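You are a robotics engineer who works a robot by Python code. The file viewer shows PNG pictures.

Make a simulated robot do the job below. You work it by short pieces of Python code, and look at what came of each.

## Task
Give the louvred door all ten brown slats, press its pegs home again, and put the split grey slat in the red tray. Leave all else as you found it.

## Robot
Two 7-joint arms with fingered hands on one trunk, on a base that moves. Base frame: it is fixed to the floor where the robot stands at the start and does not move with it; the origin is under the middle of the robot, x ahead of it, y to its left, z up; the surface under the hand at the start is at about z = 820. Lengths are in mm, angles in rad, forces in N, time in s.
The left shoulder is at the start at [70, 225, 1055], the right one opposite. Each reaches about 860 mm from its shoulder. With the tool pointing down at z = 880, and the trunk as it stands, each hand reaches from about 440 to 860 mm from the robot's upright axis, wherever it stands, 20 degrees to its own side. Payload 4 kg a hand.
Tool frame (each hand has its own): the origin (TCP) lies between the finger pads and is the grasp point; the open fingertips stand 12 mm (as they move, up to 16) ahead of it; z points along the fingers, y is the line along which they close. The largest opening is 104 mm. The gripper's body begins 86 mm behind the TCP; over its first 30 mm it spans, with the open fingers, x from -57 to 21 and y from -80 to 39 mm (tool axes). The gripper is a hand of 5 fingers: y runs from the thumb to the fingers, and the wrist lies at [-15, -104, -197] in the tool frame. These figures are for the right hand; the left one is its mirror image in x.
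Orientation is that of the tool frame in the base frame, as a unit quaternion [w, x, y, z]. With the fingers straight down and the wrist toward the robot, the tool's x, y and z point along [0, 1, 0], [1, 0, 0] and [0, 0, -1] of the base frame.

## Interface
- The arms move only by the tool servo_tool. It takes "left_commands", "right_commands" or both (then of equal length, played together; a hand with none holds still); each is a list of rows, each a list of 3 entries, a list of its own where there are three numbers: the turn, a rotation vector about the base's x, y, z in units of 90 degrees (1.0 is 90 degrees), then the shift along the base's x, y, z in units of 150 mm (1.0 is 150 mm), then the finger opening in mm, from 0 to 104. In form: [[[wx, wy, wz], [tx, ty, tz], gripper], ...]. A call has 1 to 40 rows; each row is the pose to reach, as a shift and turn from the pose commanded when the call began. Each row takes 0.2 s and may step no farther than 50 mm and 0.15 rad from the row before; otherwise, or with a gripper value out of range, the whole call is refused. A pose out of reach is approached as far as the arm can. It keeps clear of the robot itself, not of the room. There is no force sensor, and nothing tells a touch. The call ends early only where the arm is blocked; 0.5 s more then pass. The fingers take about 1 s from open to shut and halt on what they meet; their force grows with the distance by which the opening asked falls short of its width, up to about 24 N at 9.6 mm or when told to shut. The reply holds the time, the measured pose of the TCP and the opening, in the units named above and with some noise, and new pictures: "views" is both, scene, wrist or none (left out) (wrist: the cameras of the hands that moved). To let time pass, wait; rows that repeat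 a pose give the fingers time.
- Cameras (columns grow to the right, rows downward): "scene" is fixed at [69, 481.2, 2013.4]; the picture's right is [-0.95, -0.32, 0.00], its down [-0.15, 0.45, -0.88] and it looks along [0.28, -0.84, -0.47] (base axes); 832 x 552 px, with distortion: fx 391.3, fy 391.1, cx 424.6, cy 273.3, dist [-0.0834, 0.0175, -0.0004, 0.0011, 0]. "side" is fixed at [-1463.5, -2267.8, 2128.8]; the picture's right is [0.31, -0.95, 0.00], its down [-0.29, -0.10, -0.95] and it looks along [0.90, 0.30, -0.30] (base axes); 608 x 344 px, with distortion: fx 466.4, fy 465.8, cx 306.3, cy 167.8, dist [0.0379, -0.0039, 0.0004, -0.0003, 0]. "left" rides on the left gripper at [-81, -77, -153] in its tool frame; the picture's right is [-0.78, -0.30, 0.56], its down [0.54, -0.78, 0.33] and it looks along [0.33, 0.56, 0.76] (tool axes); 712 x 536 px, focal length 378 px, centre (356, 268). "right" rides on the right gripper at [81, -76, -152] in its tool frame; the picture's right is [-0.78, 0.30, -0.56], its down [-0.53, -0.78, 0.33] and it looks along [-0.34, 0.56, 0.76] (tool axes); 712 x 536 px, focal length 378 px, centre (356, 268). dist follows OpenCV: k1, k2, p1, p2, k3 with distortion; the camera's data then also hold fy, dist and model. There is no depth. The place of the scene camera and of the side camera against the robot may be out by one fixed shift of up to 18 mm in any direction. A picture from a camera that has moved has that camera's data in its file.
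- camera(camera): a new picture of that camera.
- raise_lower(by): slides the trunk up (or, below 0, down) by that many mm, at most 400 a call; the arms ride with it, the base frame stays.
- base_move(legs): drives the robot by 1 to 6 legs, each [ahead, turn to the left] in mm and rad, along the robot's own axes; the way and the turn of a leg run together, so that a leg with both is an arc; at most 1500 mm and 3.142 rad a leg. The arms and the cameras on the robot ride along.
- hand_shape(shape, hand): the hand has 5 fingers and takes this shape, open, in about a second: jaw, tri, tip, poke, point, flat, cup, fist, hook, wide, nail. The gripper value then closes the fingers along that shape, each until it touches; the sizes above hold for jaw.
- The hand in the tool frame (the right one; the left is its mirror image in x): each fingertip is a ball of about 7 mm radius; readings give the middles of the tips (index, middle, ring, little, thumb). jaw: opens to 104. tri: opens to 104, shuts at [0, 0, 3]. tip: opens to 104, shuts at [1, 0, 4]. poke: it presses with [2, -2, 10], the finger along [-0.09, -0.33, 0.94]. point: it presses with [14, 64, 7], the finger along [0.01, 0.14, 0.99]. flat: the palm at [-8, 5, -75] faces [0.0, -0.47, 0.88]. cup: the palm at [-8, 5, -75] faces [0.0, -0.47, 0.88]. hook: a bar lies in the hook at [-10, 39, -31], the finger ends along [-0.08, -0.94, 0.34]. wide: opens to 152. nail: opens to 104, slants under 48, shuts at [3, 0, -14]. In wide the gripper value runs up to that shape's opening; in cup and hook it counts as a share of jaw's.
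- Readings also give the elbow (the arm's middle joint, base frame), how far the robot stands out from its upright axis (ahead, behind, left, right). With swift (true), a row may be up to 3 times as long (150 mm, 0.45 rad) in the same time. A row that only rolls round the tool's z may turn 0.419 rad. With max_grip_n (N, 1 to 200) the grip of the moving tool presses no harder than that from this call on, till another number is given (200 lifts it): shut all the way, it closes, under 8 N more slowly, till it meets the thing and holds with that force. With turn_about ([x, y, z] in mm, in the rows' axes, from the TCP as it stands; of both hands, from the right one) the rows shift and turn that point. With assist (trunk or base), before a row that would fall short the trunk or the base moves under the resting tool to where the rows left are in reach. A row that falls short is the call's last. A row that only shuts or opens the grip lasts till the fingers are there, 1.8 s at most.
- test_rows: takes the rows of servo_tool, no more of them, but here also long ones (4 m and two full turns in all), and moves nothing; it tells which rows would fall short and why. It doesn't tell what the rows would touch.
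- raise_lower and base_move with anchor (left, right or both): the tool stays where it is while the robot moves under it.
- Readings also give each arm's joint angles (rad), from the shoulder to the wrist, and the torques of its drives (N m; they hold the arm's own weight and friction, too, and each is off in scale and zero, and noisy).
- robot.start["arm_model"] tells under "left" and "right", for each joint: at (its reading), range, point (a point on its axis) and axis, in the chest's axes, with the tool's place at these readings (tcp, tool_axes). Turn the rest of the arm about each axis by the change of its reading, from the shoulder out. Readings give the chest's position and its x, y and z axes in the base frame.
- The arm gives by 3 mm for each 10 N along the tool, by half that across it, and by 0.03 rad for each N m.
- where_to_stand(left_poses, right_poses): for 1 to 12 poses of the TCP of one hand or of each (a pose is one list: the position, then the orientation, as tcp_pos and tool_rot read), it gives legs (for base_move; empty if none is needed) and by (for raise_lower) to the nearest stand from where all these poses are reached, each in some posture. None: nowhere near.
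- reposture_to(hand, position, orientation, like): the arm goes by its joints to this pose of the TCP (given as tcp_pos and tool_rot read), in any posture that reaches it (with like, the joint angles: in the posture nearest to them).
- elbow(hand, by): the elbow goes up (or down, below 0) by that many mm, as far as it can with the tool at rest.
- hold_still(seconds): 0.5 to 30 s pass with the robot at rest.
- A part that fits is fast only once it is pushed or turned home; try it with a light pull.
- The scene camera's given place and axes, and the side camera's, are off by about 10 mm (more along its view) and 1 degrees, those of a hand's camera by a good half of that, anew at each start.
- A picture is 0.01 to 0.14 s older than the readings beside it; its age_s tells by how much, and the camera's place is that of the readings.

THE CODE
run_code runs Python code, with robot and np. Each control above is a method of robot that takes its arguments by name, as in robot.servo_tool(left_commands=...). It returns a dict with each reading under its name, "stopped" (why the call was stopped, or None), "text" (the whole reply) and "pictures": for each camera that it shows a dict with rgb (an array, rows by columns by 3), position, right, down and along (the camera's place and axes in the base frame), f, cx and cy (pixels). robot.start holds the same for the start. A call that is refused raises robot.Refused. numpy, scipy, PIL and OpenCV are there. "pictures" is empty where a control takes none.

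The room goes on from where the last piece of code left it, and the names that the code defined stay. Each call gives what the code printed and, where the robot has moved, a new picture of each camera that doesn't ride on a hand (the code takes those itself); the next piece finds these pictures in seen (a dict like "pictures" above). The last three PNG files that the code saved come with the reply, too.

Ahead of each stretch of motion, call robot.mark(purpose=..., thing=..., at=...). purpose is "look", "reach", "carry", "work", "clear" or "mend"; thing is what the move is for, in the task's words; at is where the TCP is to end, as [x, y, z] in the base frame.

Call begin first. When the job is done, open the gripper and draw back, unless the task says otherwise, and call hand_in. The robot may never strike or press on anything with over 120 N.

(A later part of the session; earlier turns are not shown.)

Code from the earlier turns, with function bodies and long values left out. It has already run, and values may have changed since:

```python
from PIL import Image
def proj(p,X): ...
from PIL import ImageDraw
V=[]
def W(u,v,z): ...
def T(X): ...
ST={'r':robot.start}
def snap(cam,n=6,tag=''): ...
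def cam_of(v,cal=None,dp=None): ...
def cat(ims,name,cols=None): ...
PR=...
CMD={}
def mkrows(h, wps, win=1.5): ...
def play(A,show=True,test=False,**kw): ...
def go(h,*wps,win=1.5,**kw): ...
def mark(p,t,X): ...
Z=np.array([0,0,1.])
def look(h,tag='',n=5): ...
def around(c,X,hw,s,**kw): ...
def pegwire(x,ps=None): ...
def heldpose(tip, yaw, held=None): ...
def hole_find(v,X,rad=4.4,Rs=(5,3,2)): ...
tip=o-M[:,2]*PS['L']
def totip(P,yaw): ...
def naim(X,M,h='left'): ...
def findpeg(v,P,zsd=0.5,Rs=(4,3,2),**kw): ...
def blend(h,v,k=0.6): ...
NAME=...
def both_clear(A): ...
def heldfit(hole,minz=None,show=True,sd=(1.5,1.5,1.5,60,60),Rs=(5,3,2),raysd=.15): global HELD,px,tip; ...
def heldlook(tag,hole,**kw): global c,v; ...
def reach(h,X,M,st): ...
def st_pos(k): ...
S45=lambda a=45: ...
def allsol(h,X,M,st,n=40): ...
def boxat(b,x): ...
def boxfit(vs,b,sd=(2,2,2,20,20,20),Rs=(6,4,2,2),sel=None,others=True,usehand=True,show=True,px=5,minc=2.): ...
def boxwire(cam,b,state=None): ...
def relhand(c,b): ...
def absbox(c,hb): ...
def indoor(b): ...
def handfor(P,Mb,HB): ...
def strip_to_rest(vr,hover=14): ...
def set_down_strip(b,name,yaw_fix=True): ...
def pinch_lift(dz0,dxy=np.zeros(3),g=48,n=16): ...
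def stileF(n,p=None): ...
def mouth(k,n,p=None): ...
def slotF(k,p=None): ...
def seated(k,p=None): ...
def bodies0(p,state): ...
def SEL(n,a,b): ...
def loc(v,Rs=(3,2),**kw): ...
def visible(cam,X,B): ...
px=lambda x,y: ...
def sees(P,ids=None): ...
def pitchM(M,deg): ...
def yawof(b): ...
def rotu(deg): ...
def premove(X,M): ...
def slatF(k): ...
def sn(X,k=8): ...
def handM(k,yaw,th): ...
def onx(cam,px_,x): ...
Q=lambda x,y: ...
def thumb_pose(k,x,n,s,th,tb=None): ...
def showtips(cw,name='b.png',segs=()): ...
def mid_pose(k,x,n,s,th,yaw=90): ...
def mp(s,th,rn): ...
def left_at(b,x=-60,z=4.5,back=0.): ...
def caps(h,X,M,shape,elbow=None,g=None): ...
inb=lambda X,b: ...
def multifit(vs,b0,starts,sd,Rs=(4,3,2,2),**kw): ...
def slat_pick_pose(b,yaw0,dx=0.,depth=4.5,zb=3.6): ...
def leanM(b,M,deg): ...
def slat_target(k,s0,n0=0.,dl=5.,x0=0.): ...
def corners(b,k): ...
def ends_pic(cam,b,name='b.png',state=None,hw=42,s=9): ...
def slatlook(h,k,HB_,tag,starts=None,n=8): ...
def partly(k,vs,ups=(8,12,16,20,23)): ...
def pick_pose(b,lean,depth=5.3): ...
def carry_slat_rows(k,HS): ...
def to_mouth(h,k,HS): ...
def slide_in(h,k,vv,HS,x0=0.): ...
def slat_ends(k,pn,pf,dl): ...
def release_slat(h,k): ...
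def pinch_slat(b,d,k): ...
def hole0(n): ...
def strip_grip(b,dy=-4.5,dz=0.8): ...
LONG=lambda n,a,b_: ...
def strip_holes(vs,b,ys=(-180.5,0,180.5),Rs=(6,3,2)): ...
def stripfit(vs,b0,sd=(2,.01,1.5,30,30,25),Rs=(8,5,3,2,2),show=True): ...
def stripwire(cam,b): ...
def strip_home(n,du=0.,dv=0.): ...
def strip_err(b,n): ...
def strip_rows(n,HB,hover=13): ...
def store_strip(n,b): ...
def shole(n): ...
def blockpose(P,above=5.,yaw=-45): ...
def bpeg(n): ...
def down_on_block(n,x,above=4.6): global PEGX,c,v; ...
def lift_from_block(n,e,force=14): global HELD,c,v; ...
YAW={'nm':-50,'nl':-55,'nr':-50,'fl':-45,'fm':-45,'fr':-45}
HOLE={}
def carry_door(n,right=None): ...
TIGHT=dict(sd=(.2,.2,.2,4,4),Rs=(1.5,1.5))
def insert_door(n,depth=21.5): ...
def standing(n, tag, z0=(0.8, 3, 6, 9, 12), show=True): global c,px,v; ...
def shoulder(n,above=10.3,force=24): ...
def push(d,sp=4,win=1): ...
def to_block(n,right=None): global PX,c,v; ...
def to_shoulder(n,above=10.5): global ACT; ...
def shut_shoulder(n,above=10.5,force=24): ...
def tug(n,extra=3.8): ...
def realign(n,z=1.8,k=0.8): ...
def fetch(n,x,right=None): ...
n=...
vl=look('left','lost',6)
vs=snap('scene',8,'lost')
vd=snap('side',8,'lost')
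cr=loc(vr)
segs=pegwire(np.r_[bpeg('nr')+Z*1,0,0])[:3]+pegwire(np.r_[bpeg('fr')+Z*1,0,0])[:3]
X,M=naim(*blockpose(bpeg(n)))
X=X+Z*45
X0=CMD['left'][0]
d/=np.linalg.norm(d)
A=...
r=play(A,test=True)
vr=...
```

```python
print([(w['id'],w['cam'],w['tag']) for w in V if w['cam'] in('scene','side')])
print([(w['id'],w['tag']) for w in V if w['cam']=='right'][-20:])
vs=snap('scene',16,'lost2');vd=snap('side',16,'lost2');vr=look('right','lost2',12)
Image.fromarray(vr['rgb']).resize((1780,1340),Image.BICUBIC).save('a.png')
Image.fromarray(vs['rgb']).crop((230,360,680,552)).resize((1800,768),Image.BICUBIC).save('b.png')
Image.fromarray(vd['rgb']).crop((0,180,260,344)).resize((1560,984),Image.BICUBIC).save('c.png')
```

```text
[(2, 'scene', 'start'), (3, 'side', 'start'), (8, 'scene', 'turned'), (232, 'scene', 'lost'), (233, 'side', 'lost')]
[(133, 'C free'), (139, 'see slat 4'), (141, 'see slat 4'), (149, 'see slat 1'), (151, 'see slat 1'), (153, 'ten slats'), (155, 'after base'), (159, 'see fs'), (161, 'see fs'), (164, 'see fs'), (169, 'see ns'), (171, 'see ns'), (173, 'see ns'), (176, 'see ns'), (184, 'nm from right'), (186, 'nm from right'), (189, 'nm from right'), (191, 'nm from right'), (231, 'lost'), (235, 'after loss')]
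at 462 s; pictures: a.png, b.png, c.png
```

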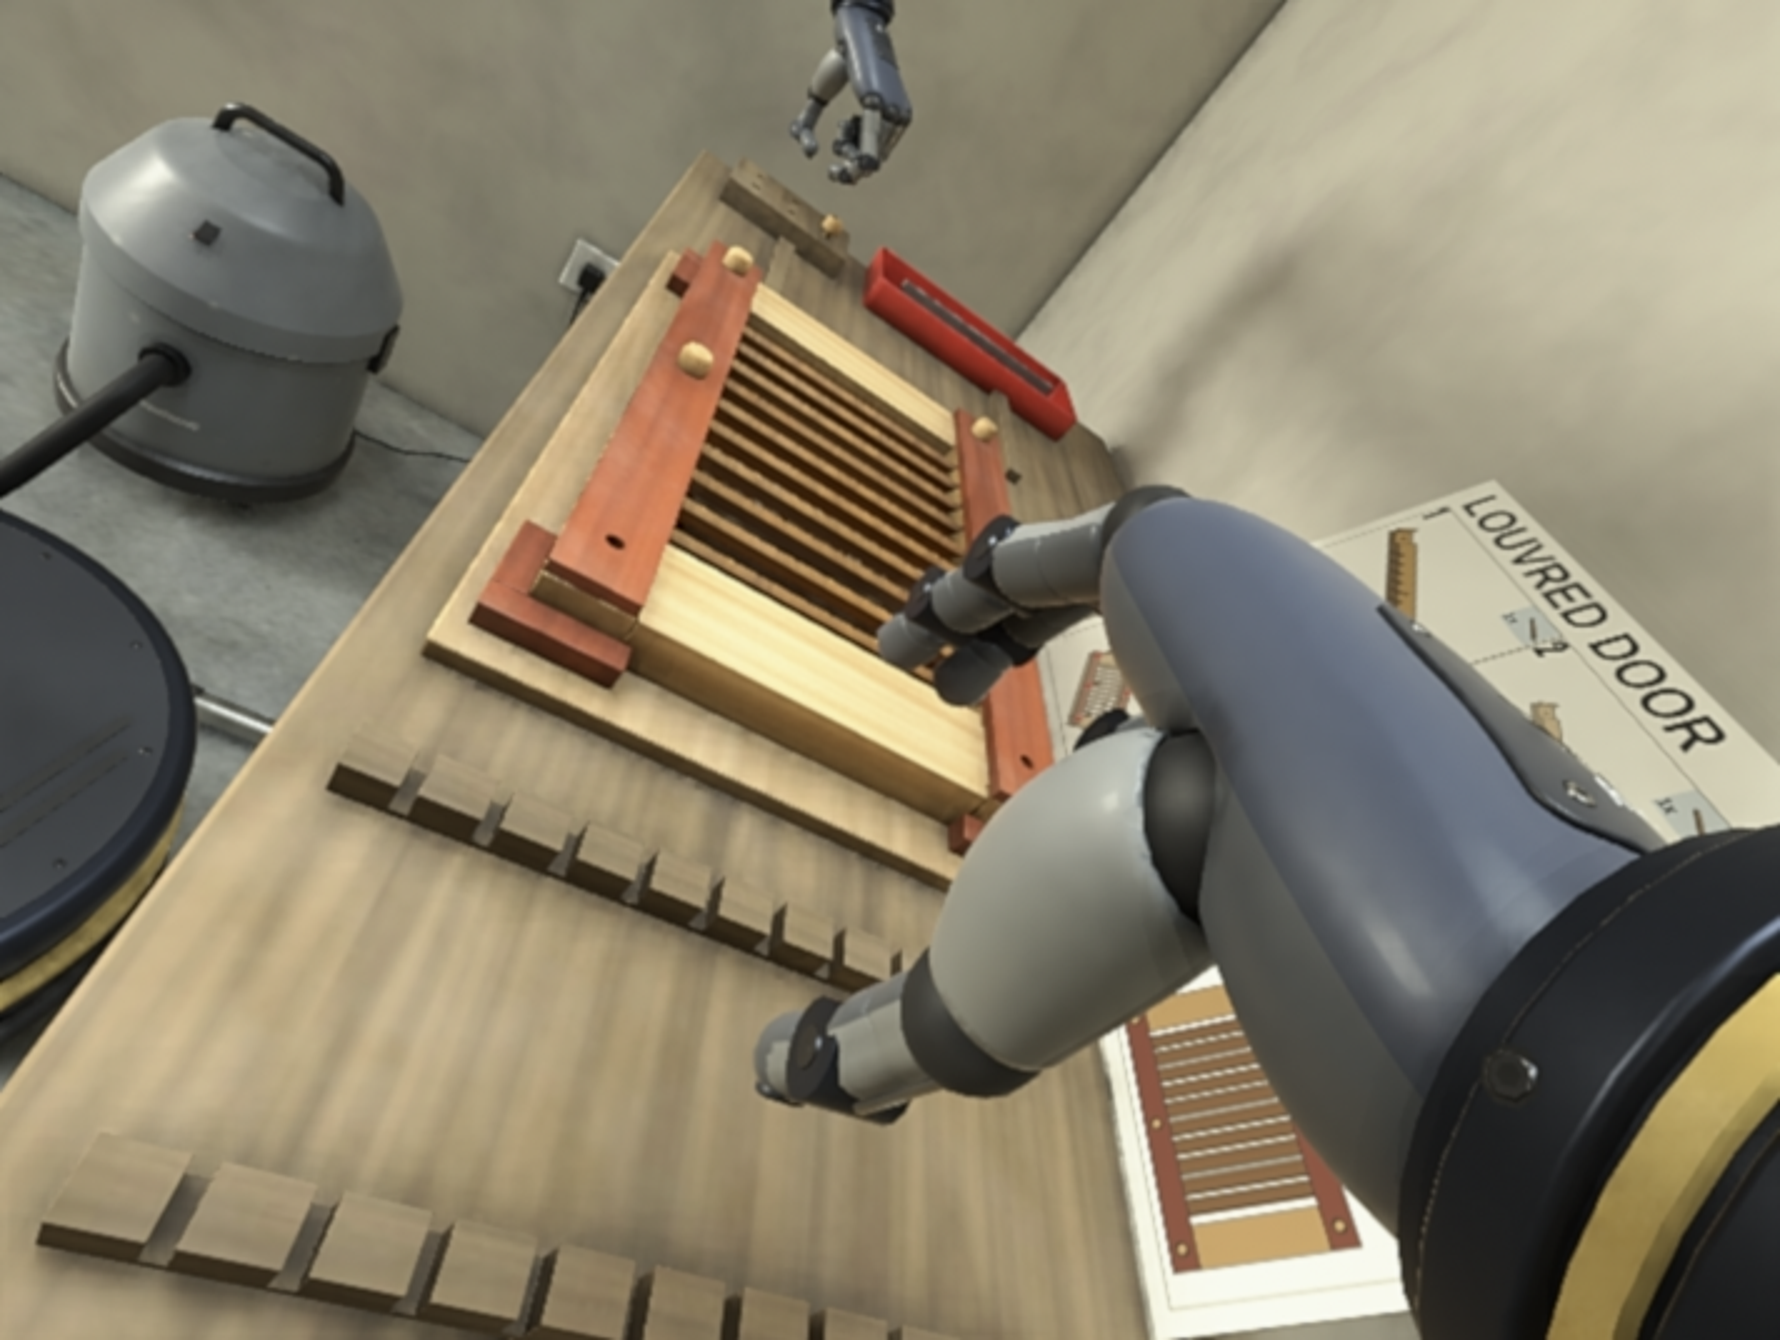

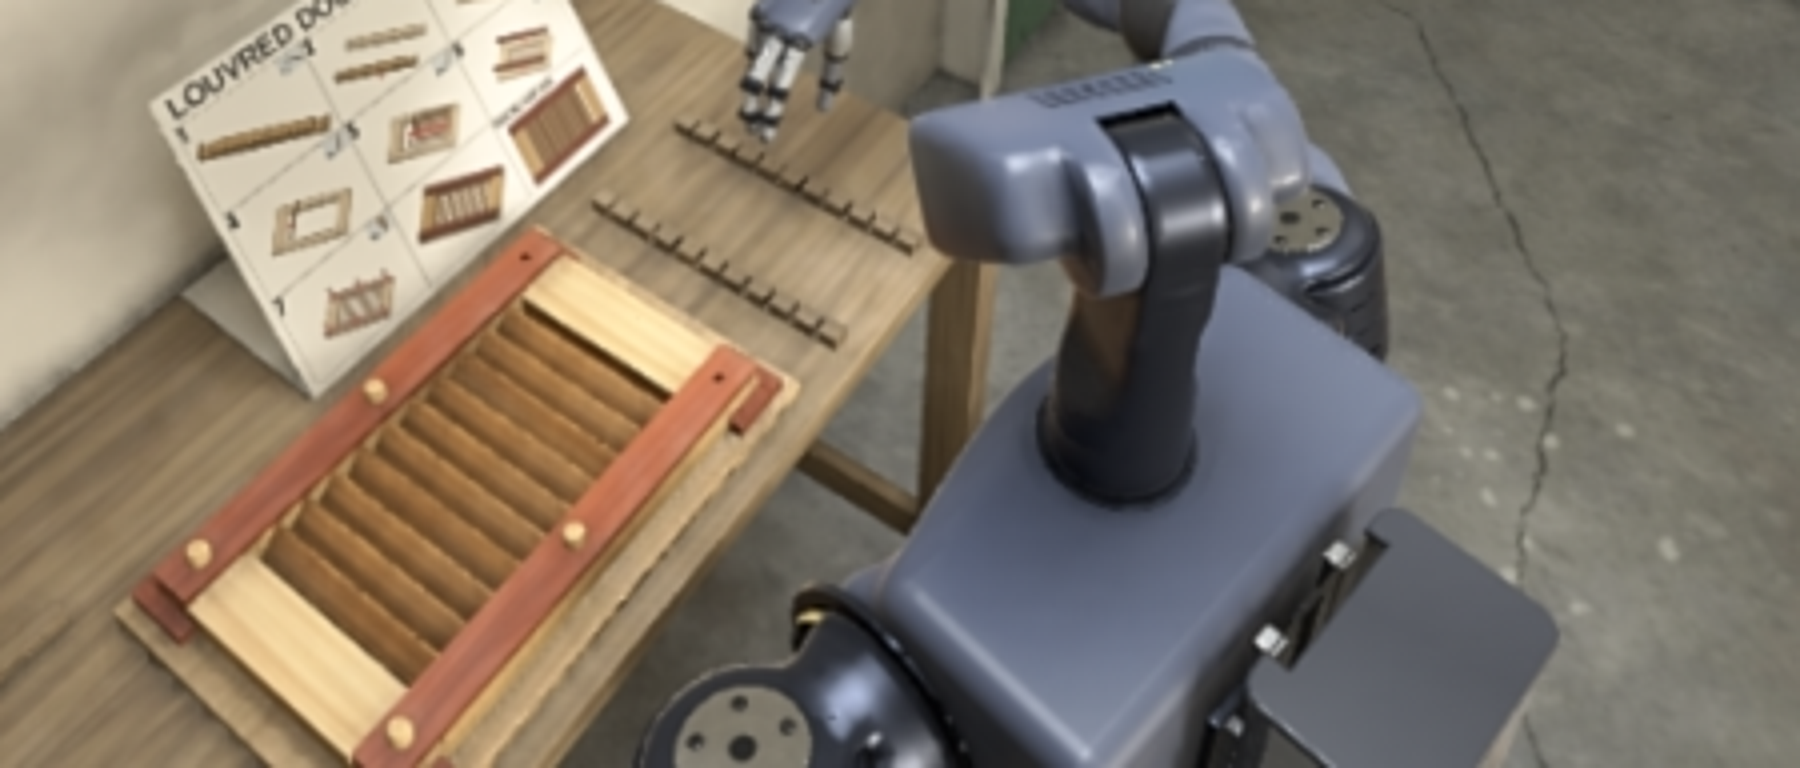

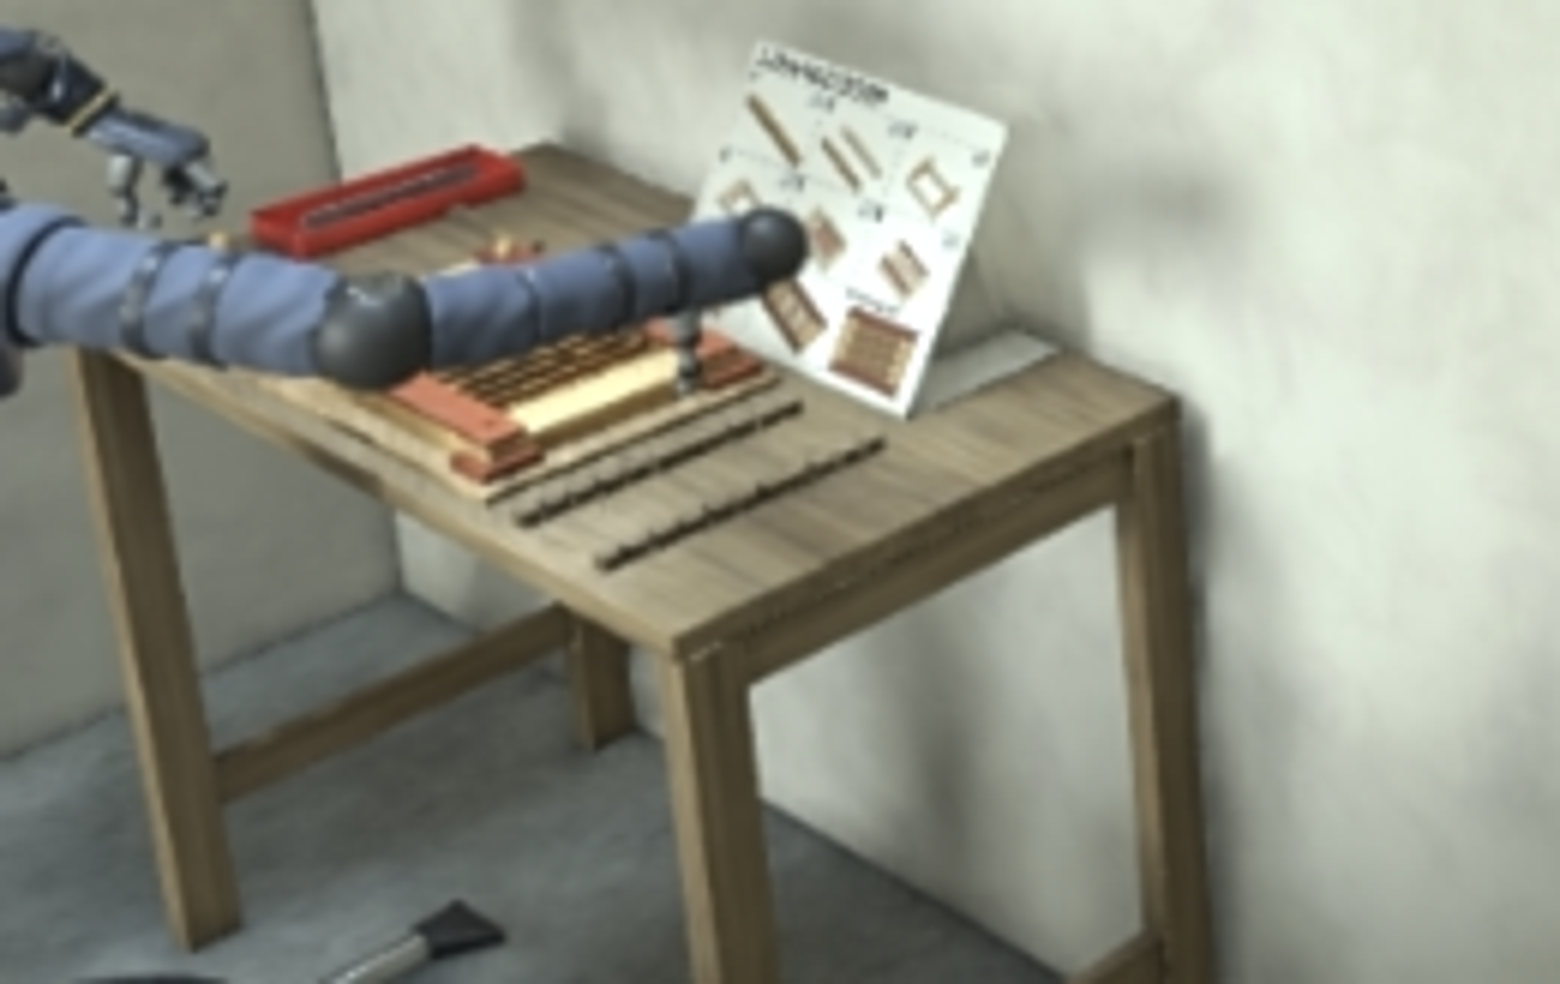

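```python
import cv2
def dimg(a,b,gain=6):
    a=a.astype(np.float32);b=b.astype(np.float32);d=a-b;d=d-cv2.GaussianBlur(d,(0,0),6)
    return np.clip(128+gain*d,0,255).astype(np.uint8)
Image.fromarray(dimg(vs['rgb'],V[2]['rgb'])).resize((1664,1104),Image.BICUBIC).save('a.png')
Image.fromarray(dimg(vd['rgb'],V[3]['rgb'])).resize((1824,1032),Image.BICUBIC).save('b.png')
vl=look('left','lost2',12);Image.fromarray(vl['rgb']).crop((500,0,712,536)).resize((530,1340),Image.BICUBIC).save('c.png')
print(ST['r']['text'])
```

```text
time: 462.3
left_tcp_pos: [633.3, 313.4, 886.3]
left_tool_rot: [0.039, 0.969, 0.242, 0.008]
left_finger_gap: 24.4
left_shape: nail
left_fingertips: [[-2.8, 18.3, -13.9], [8.3, -4.4, -47.4], [24.8, -7.4, -56.8], [36.5, -8.0, -61.3], [-1.9, -20.9, -14.9]]
left_joint angles: [1.382, 1.805, -1.855, 1.518, 2.463, -0.775, -1.379]
left_joint torques: [3.33, 4.34, 6.42, -2.16, 0.41, 0.01, -0.01]
left_elbow: [312.9, 467.8, 1209.6]
right_tcp_pos: [400.5, -518.1, 978.9]
right_tool_rot: [0.005, 0.196, 0.962, 0.189]
right_finger_gap: 80.2
right_shape: tri
right_fingertips: [[8.8, 46.9, 4.2], [-8.1, 46.8, 4.0], [-24.3, -8.1, -55.2], [-37.2, -7.9, -61.9], [-0.1, -47.9, 3.2]]
right_joint angles: [1.309, 0.789, -1.339, 0.934, 2.419, -1.564, -1.58]
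right_joint torques: [16.24, 2.31, 6.23, 0.86, 1.19, -0.1, 0.18]
right_elbow: [80.0, -549.2, 1149.2]
left joints allow a turn about the tool's z of: [2.269, -0.524]
trunk travel left (down, up): [-702.0, 238.0]
robot x, y, heading: [32.3, -8.0, -0.516]
stands out: [660.0, 270.0, 716.0, 515.0]
chest position: [31.6, -8.7, 1207.4]
chest axes: [[0.8697, -0.4937, -0.0001], [0.4937, 0.8697, -0.0003], [0.0002, 0.0002, 1.0]]
at 462 s; pictures: a.png, b.png, c.png
```

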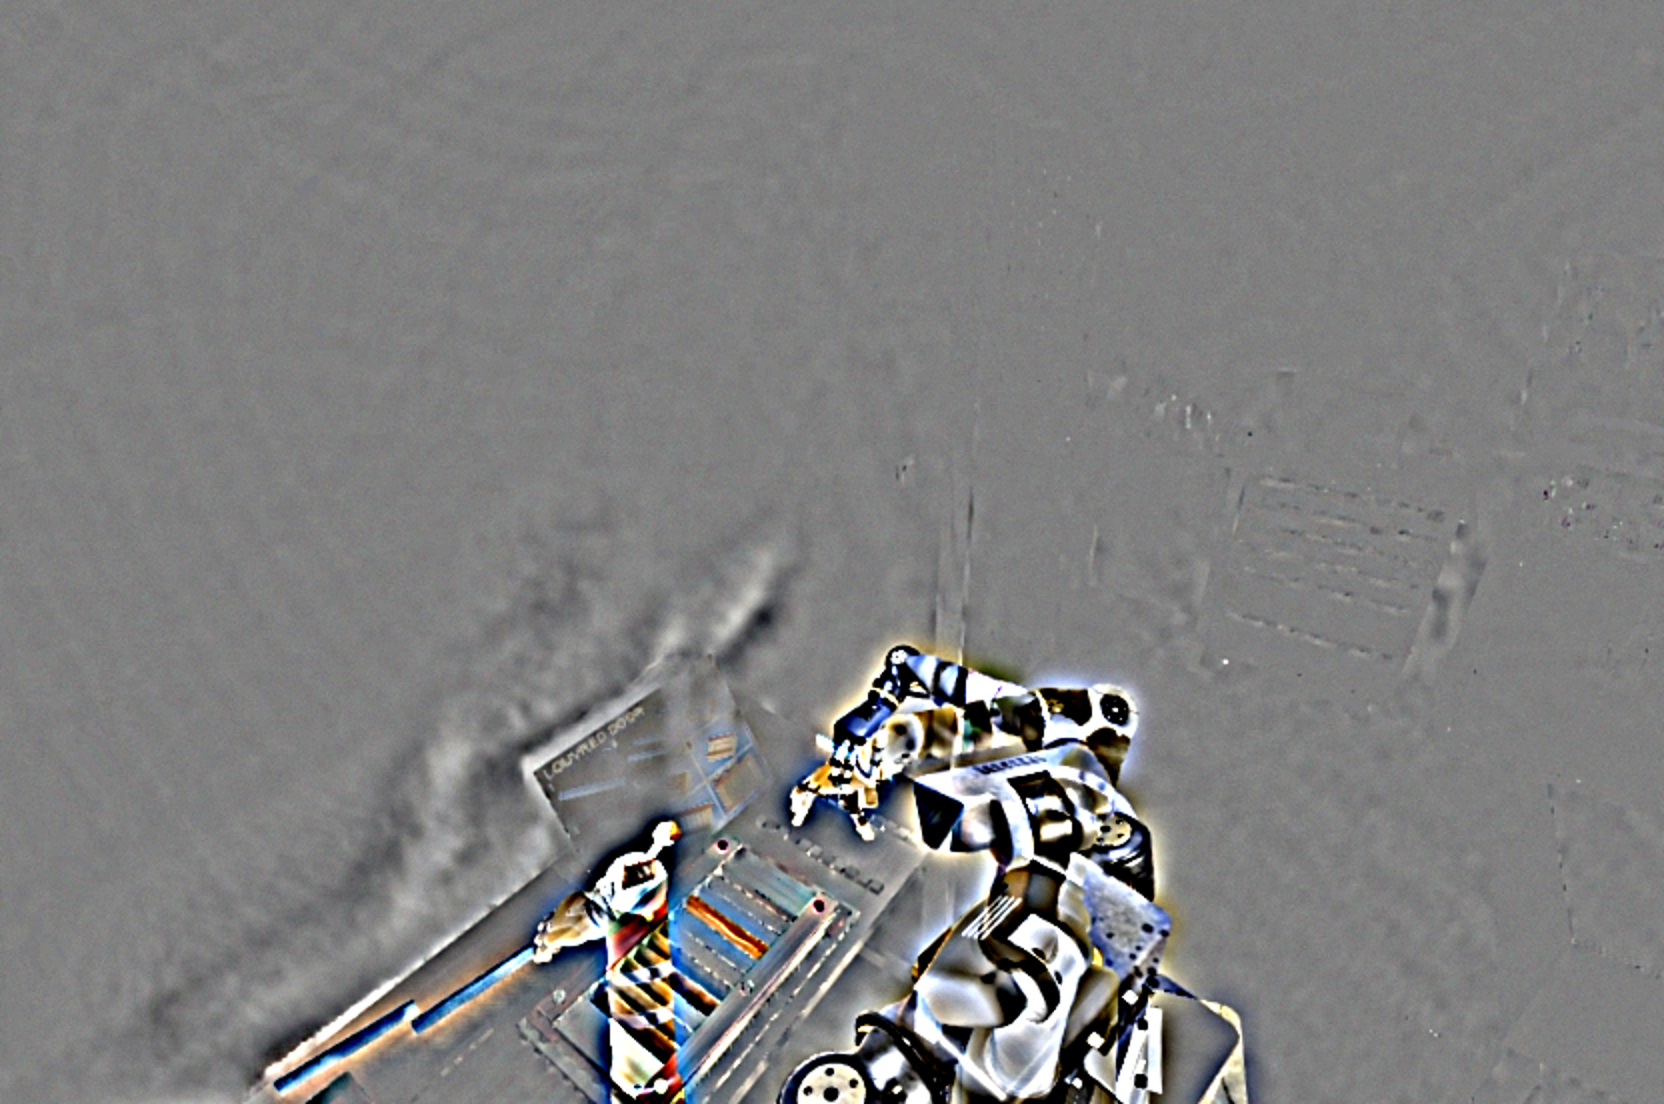

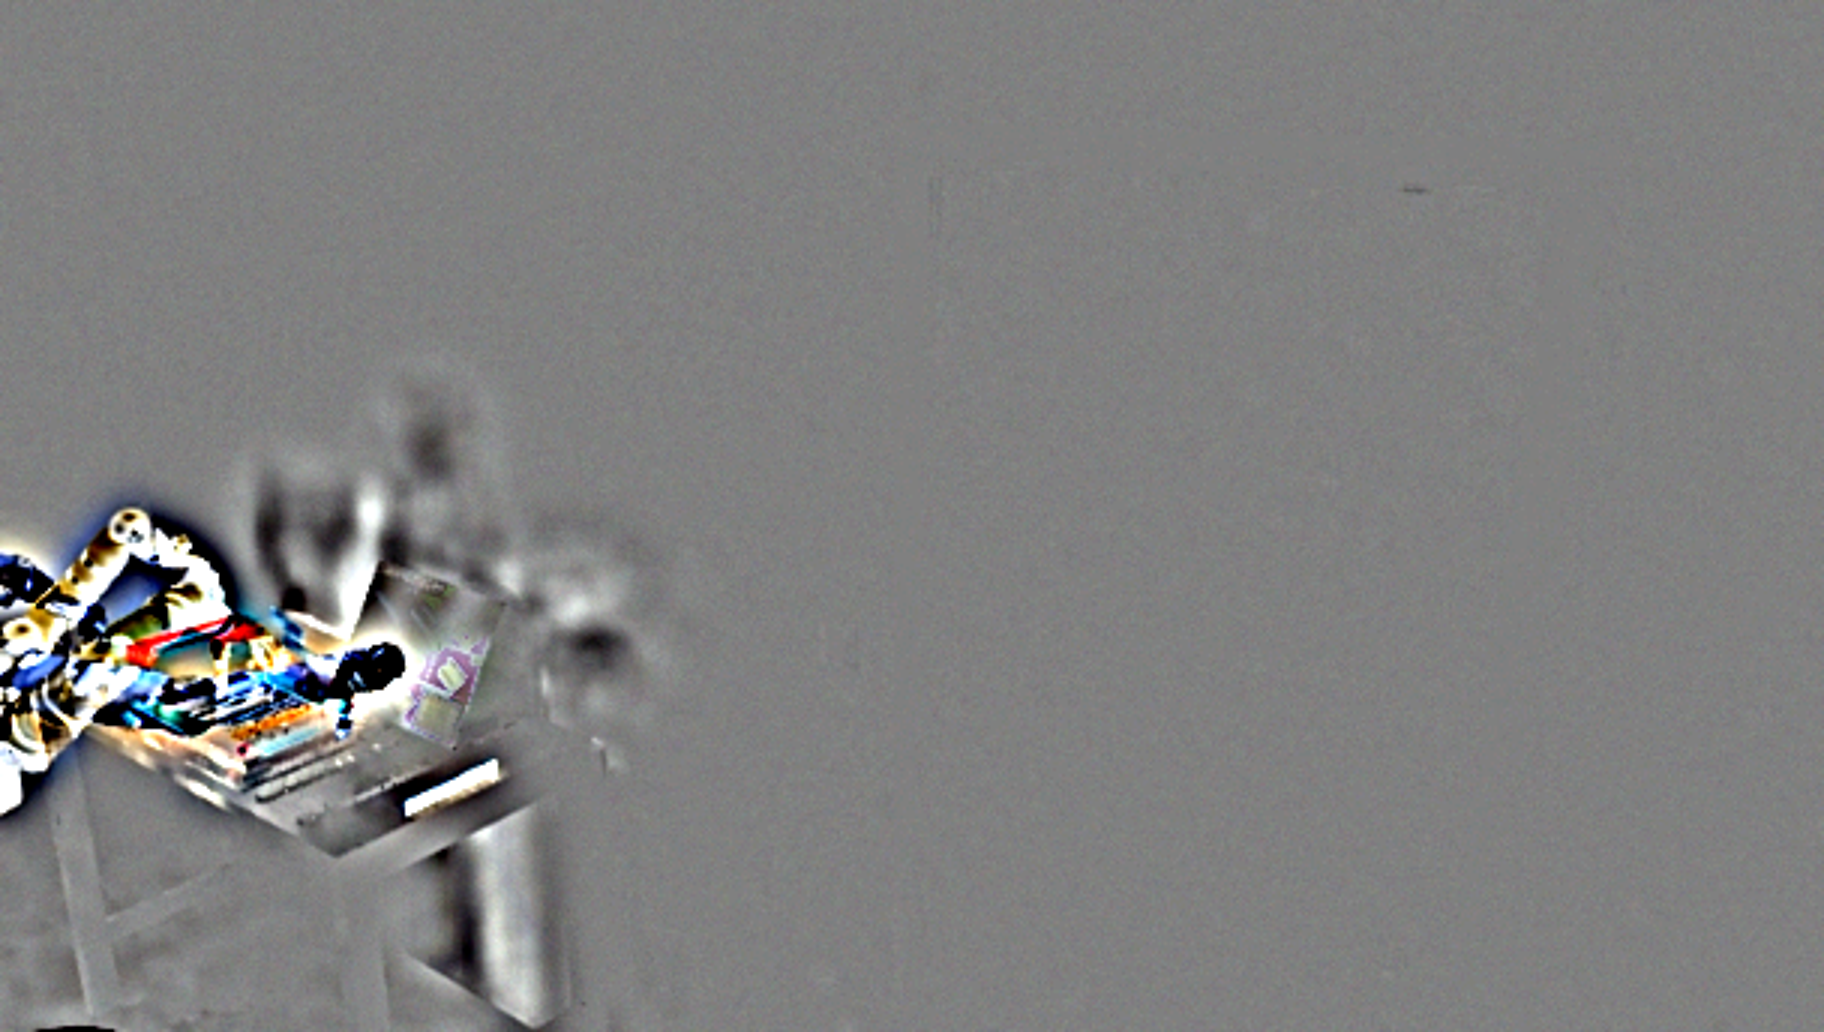

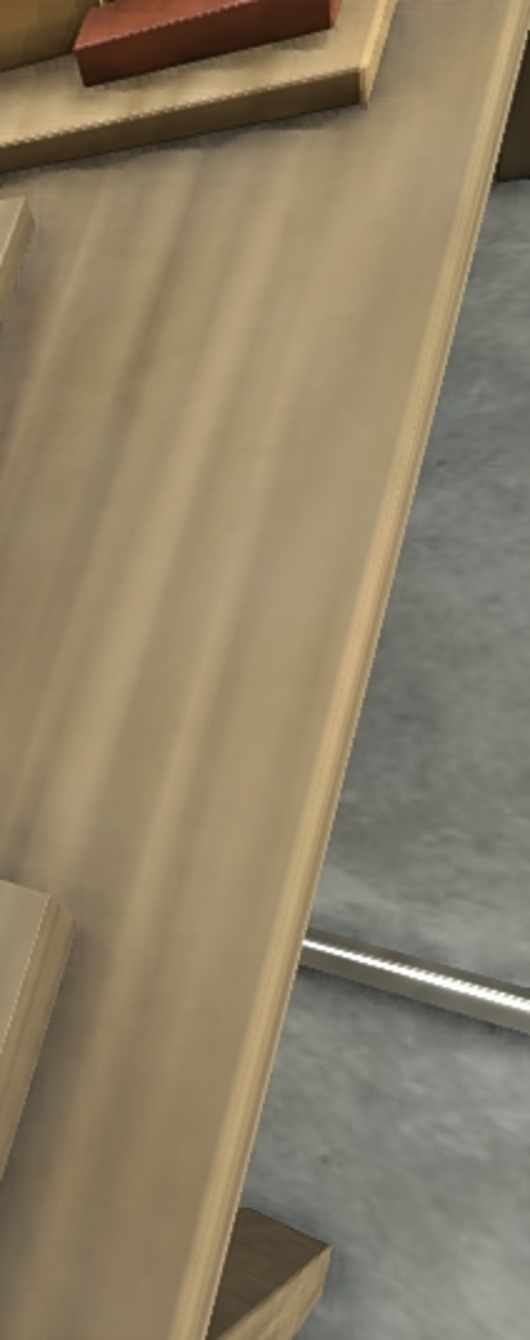

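```python
def ortho(cam,z,u0,u1,v0,v1,s):
    # rows: u from far (top) to near; columns: v from left to right
    U,Vv=np.meshgrid(np.arange(u1,u0,-s),np.arange(v1,v0,-s),indexing='ij')
    P=U[...,None]*W(1,0,0)+Vv[...,None]*W(0,1,0)+Z*z
    q=proj(cam,P.reshape(-1,3)).reshape(*U.shape,2).astype(np.float32)
    w=P-np.array(cam['position']);ca=(w@np.array(cam['along']))/np.linalg.norm(w,axis=-1);q[ca<0.55]=-99
    im=Image.fromarray(cv2.remap(cam['rgb'],q[...,0]-.5,q[...,1]-.5,cv2.INTER_LINEAR));d=ImageDraw.Draw(im,'RGBA')
    st=200 if s>1.5 else 100
    for u in range(int(np.ceil(u0/st))*st,int(u1),st): d.line([(0,(u1-u)/s),(im.width,(u1-u)/s)],fill=(0,255,255,60));d.text((2,(u1-u)/s),str(u),fill=(255,255,0,255))
    for v_ in range(int(np.ceil(v0/st))*st,int(v1),st): d.line([((v1-v_)/s,0),((v1-v_)/s,im.height)],fill=(0,255,255,60));d.text(((v1-v_)/s,2),str(v_),fill=(255,255,0,255))
    return im
def grid(ims,nc,name):
    w,h=ims[0].size;o=Image.new('RGB',(w*nc,h*int(np.ceil(len(ims)/nc))))
    for i,im in enumerate(ims): o.paste(im,((i%nc)*w,(i//nc)*h))
    o.save(name)
print([(w['id'],w['cam'],w['tag']) for w in V[226:]])
cams=[cam_of(vl),cam_of(V[230]),cam_of(vr),vs,vd]
grid([ortho(cm,5,-700,1200,-1100,1400,4) for cm in cams],3,'a.png')
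grid([ortho(cm,826,380,1020,150,650,0.9) for cm in (cam_of(vl),cam_of(vr),vd)],3,'b.png')
```

```text
[(226, 'left', 'at block nr'), (227, 'left', 'lifted nr'), (228, 'left', 'over nr'), (229, 'left', 'near nr'), (230, 'left', 'lost'), (231, 'right', 'lost'), (232, 'scene', 'lost'), (233, 'side', 'lost'), (234, 'left', 'over block again'), (235, 'right', 'after loss'), (236, 'scene', 'lost2'), (237, 'side', 'lost2'), (238, 'right', 'lost2'), (239, 'left', 'lost2')]
at 462 s; pictures: a.png, b.png
```

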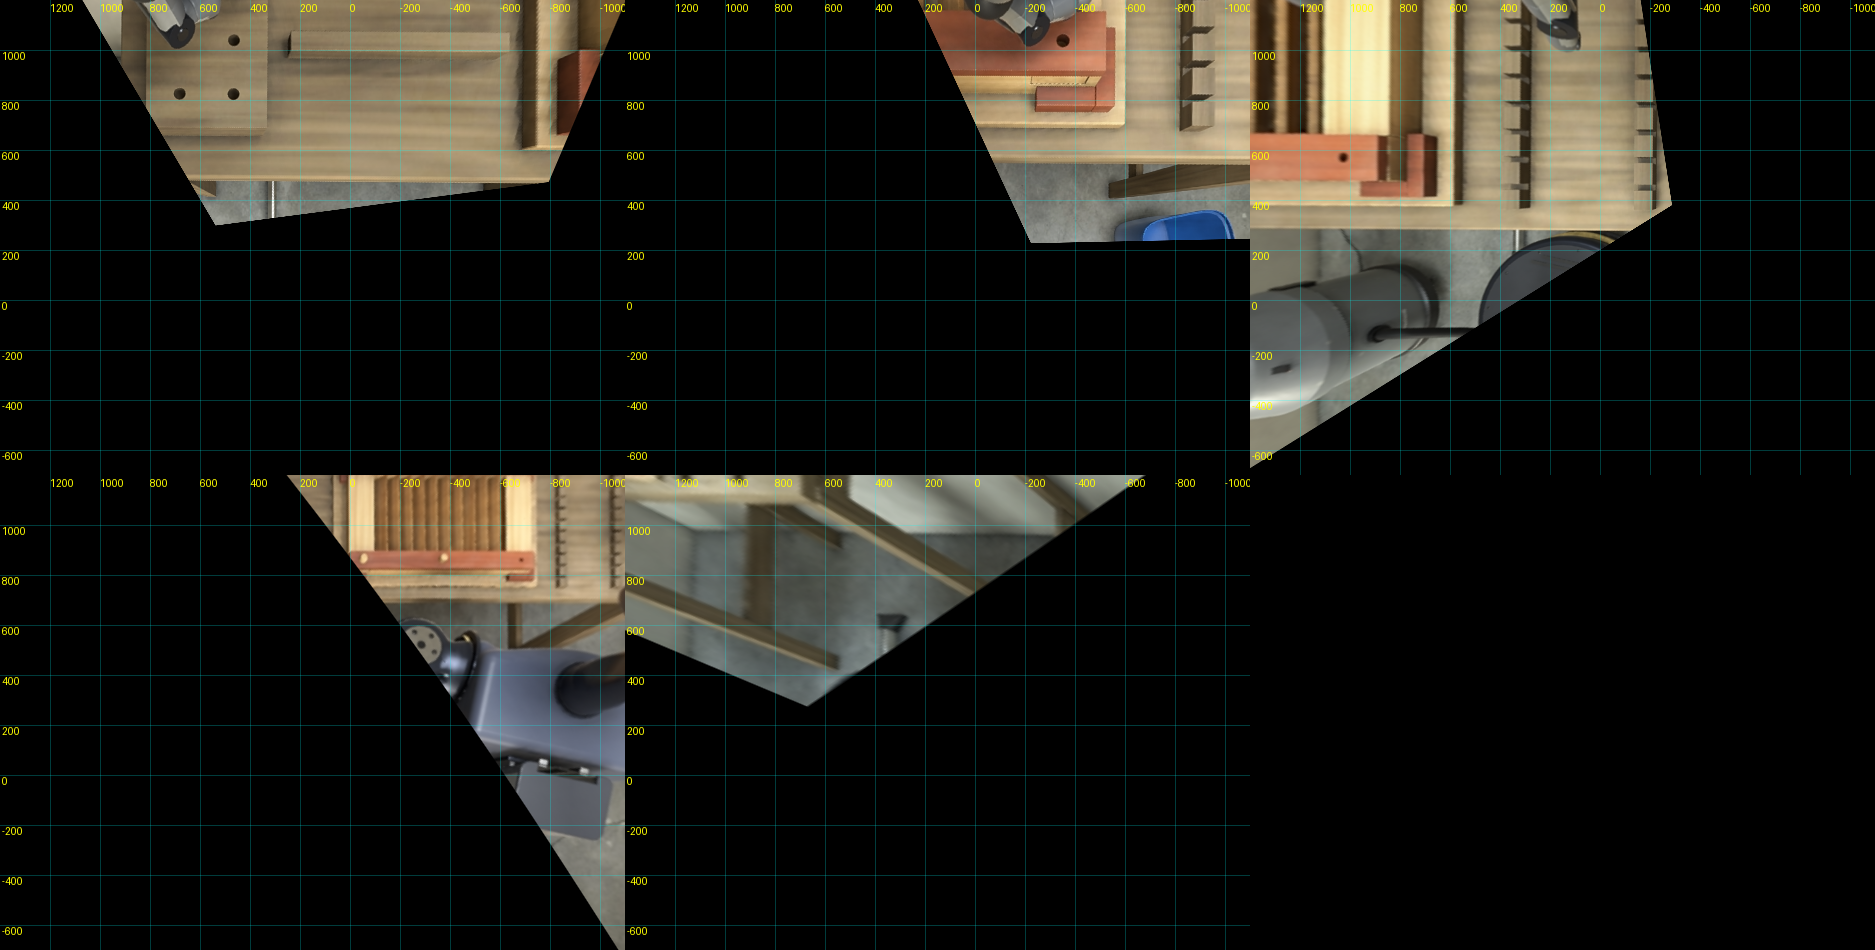

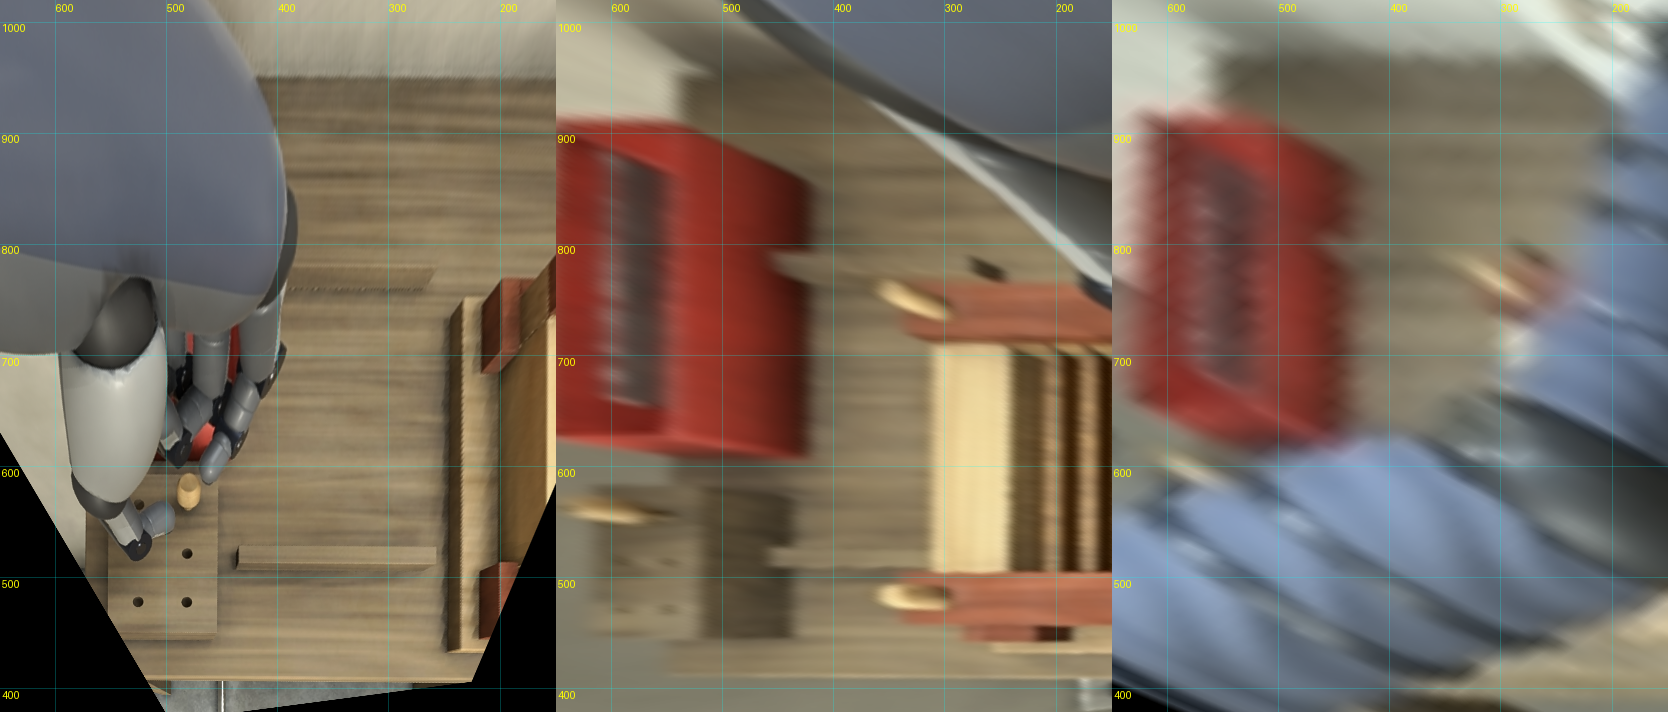

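```python
n='fr'
X,M=naim(*blockpose(bpeg(n)));X=X+Z*22
mark('reach',NAME[n],X-Z*22)
go('left',(X+Z*10,M,25,20),(X,None,25,10),win=1)
v=look('left','over block '+n);c=loc(v)
x=findpeg(v,bpeg(n),zsd=1.5,Rs=(6,4,3,2),minz=PR['bz']+1)
e=down_on_block(n,x,above=4.6)
```

```text
t 463.8 left n=5 at [554.24 482.53 862.3 ] err [ 0.37 -1.47 -1.33] rot [-2.14 -0.87  1.65] gap 24.4 q [ 1.38  1.65 -1.91  1.36  2.57 -0.75 -1.45]

240 left over block fr (405, 0.14) [-0.54 -0.06  0.07  0.96  0.28 -0.39]
peg at [-1.39 -0.52  0.97] lean [-2.02  6.15] fit 0.18
t 465.2 left n=5 at [551.22 481.81 843.7 ] err [-1.1  -1.94  0.15] rot [-4.03  1.12  3.11] gap 23.6 q [ 1.35  1.62 -1.96  1.33  2.66 -0.72 -1.53]
peg at [ 0.27 -0.09 -0.48] lean [-2.9   7.49] fit 0.21
head off the pinch [-0.01  0.16 -0.15]
at 465 s; pictures: scene, side, l.png
```

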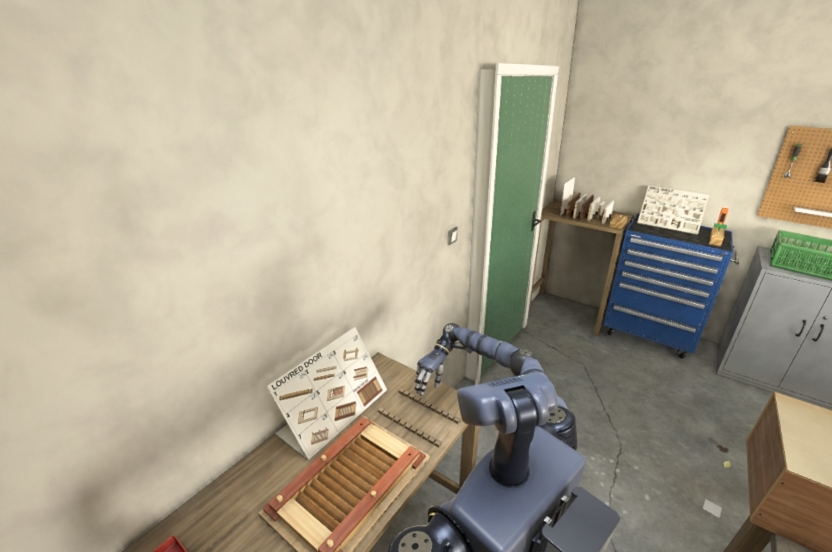

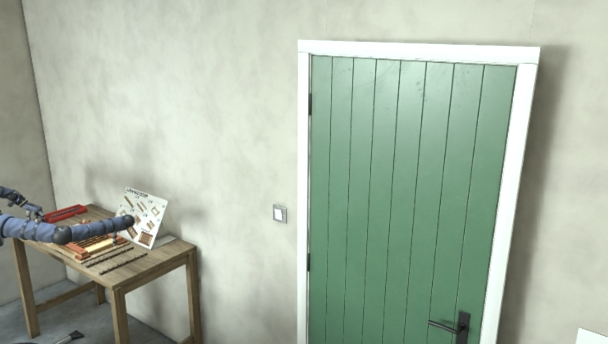

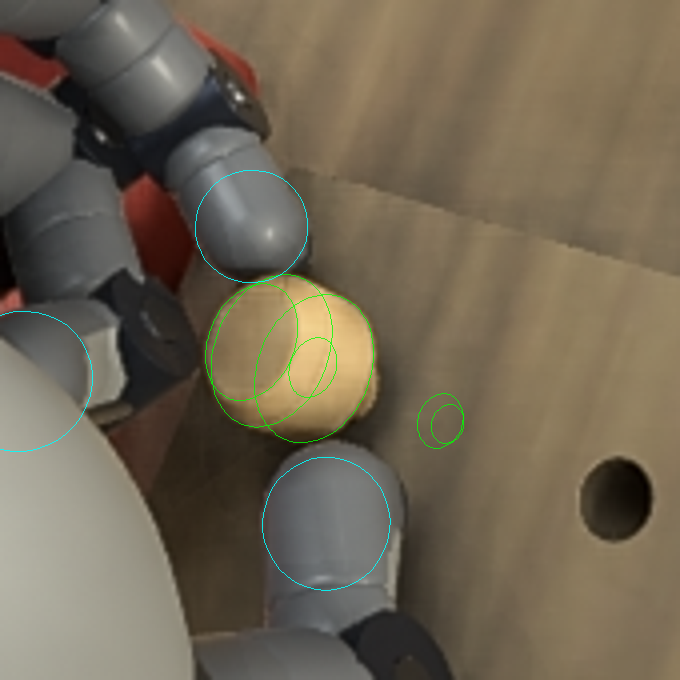

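```python
e2=e.copy();e2[2]=1.6
ok=lift_from_block(n,e2,force=12);print(ok,ST['r']['left_finger_gap'])
```

```text
shift [ 0.27 -0.29 -0.95]
t 468.0 left n=3 at [551.48 483.36 853.2 ] err [-1.11 -0.11  0.6 ] rot [-3.01 -0.59  3.18] gap 12.4 q [ 1.36  1.64 -1.93  1.35  2.61 -0.73 -1.49]
[-3.4, 13.0, -13.2] [-3.3, -13.9, -16.3]
risen [-0.23  0.01 11.66] [ -7.96 -21.54] fit 0.18 (array([ -3.37,  -0.64, -11.22]), array([-0.02,  0.06, -1.  ])) [80, 80, 80, 80]
True 12.4
at 468 s; pictures: scene, side, l.png
```

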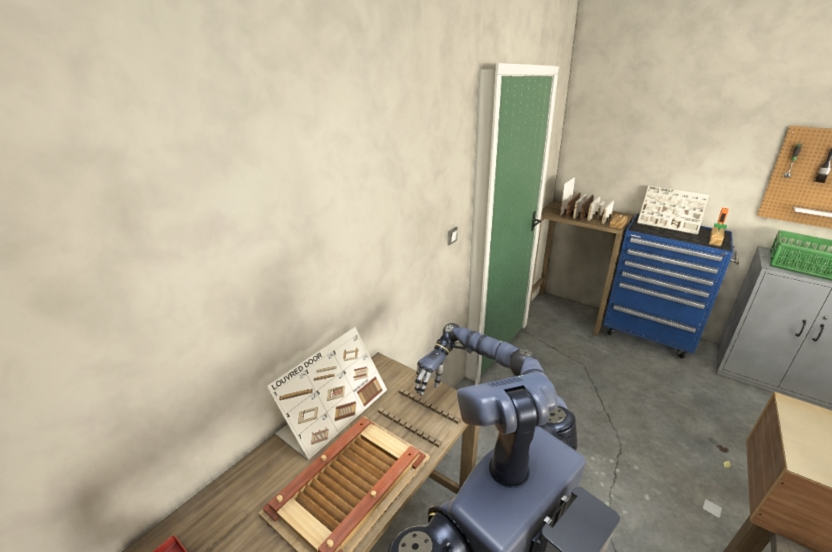

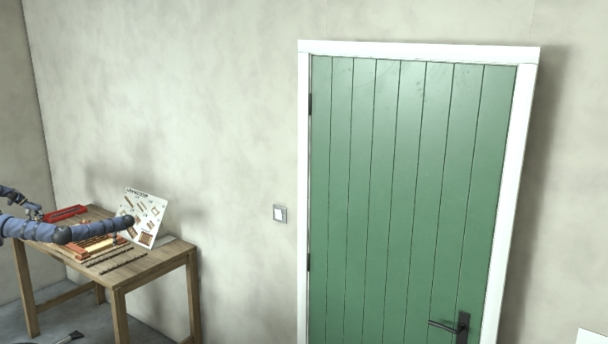

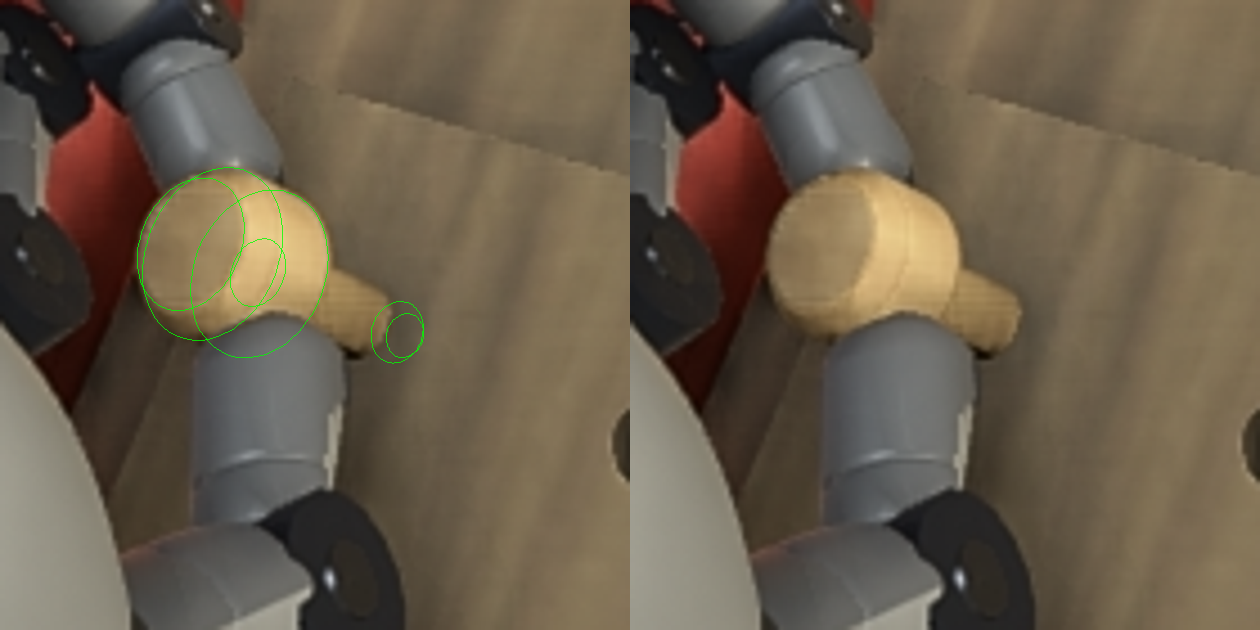

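```python
def carry_door2(n):
    yaw=YAW[n];H=shole(n);X,M=naim(*heldpose(H+Z*11,yaw));X0=CMD['left'][0];d=X-X0;d[2]=0;d/=np.linalg.norm(d)
    A={'left':mkrows('left',[(X0+Z*16,None,0,8),(X0+Z*46,None,0,18),(np.r_[(X0+d*45)[:2],920],None,0,26),(np.r_[(X-d*45)[:2],920],M,0,36),(X+Z*10,None,0,20),(X,None,0,8)],win=2)}
    print('clear',both_clear(A));B_=dict(A);B_['left']=np.vstack([A['left'],A['left'][-1]-np.r_[0,0,0,0,0,45,0]]);r=play(B_,test=True)
    if 'every row' not in r['text']: return False
    r=play(A)
    if r['left_finger_gap']<8: print('EMPTY');return False
    return line_up(n)
def line_up(n):
    yaw=YAW[n];H=shole(n)
    heldlook('over '+n,H,Rs=(7,5,3,2),show=False)
    Xh,rad,e_=hole_find(v,H,4.4,Rs=(4,3,2));print('hole off the model',T(Xh-H),'r %.2f fit %.2f'%(rad,e_))
    if e_<0.3 and abs(rad-4.4)<0.5 and np.linalg.norm(Xh-H)<1.2: H=0.3*H+0.7*Xh
    HOLE[n]=H
    if (tip-H)[2]<5 or np.linalg.norm((tip-H)[:2])>6: heldfit(H);return False
    blend('left',v,0.7);Xc,Mc=totip(H+Z*2.4,yaw);go('left',(Xc+Z*3,Mc,0,5),(Xc,Mc,0,4),win=1)
    heldlook('near '+n,H,**TIGHT);heldfit(H,sd=(.5,.5,.5,20,20),Rs=(2,1.5,1.5));return np.linalg.norm((tip-H)[:2])<2
ok=carry_door2(n);print(ok)
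```

```text
clear 161.1
29 rows: every row is in reach
left fingertips at the last pose, as now bent (base frame): [[619.0, -385.0, 865.0], [623.0, -362.0, 907.0], [636.0, -352.0, 914.0], [647.0, -347.0, 920.0], [608.0, -361.0, 865.0]]
t 474.0 left n=28 at [ 698.89 -178.36  894.8 ] err [-0.92 -2.46 -0.73] rot [0.36 0.47 1.2 ] gap 11.9 q [ 1.37  0.2  -1.63  1.05  1.18 -0.72  0.45]
held [ -3.67  -0.64 -11.03] [-0.013, 0.093, -0.996] lean [24.75 24.53] fit 0.15 tip-hole [-0.71 -0.42  9.64] dp [ 0.75 -0.05 -0.3  -0.61 -0.03 -0.57]
hole off the model [ 0.03 -0.37  0.  ] r 4.39 fit 0.11
t 474.9 left n=3 at [ 698.19 -177.11  887.1 ] err [-1.88 -1.45 -0.93] rot [ 2.3  -2.49  2.75] gap 11.9 q [ 1.38  0.21 -1.68  1.09  1.13 -0.67  0.53]
held [ -3.68  -0.63 -11.01] [-0.013, 0.092, -0.996] lean [ 0.34 -2.88] fit 0.12 tip-hole [-0.62  0.71  1.44] dp [ 0.49  0.66  0.08 -0.6   0.19 -0.39]
held [ -3.68  -0.63 -11.01] [-0.014, 0.09, -0.996] lean [-0.61 -4.13] fit 0.12 tip-hole [-0.57  0.69  1.44] dp [ 0.49  0.66  0.08 -0.6   0.19 -0.39]
True
at 475 s; pictures: scene, side, l.png
```

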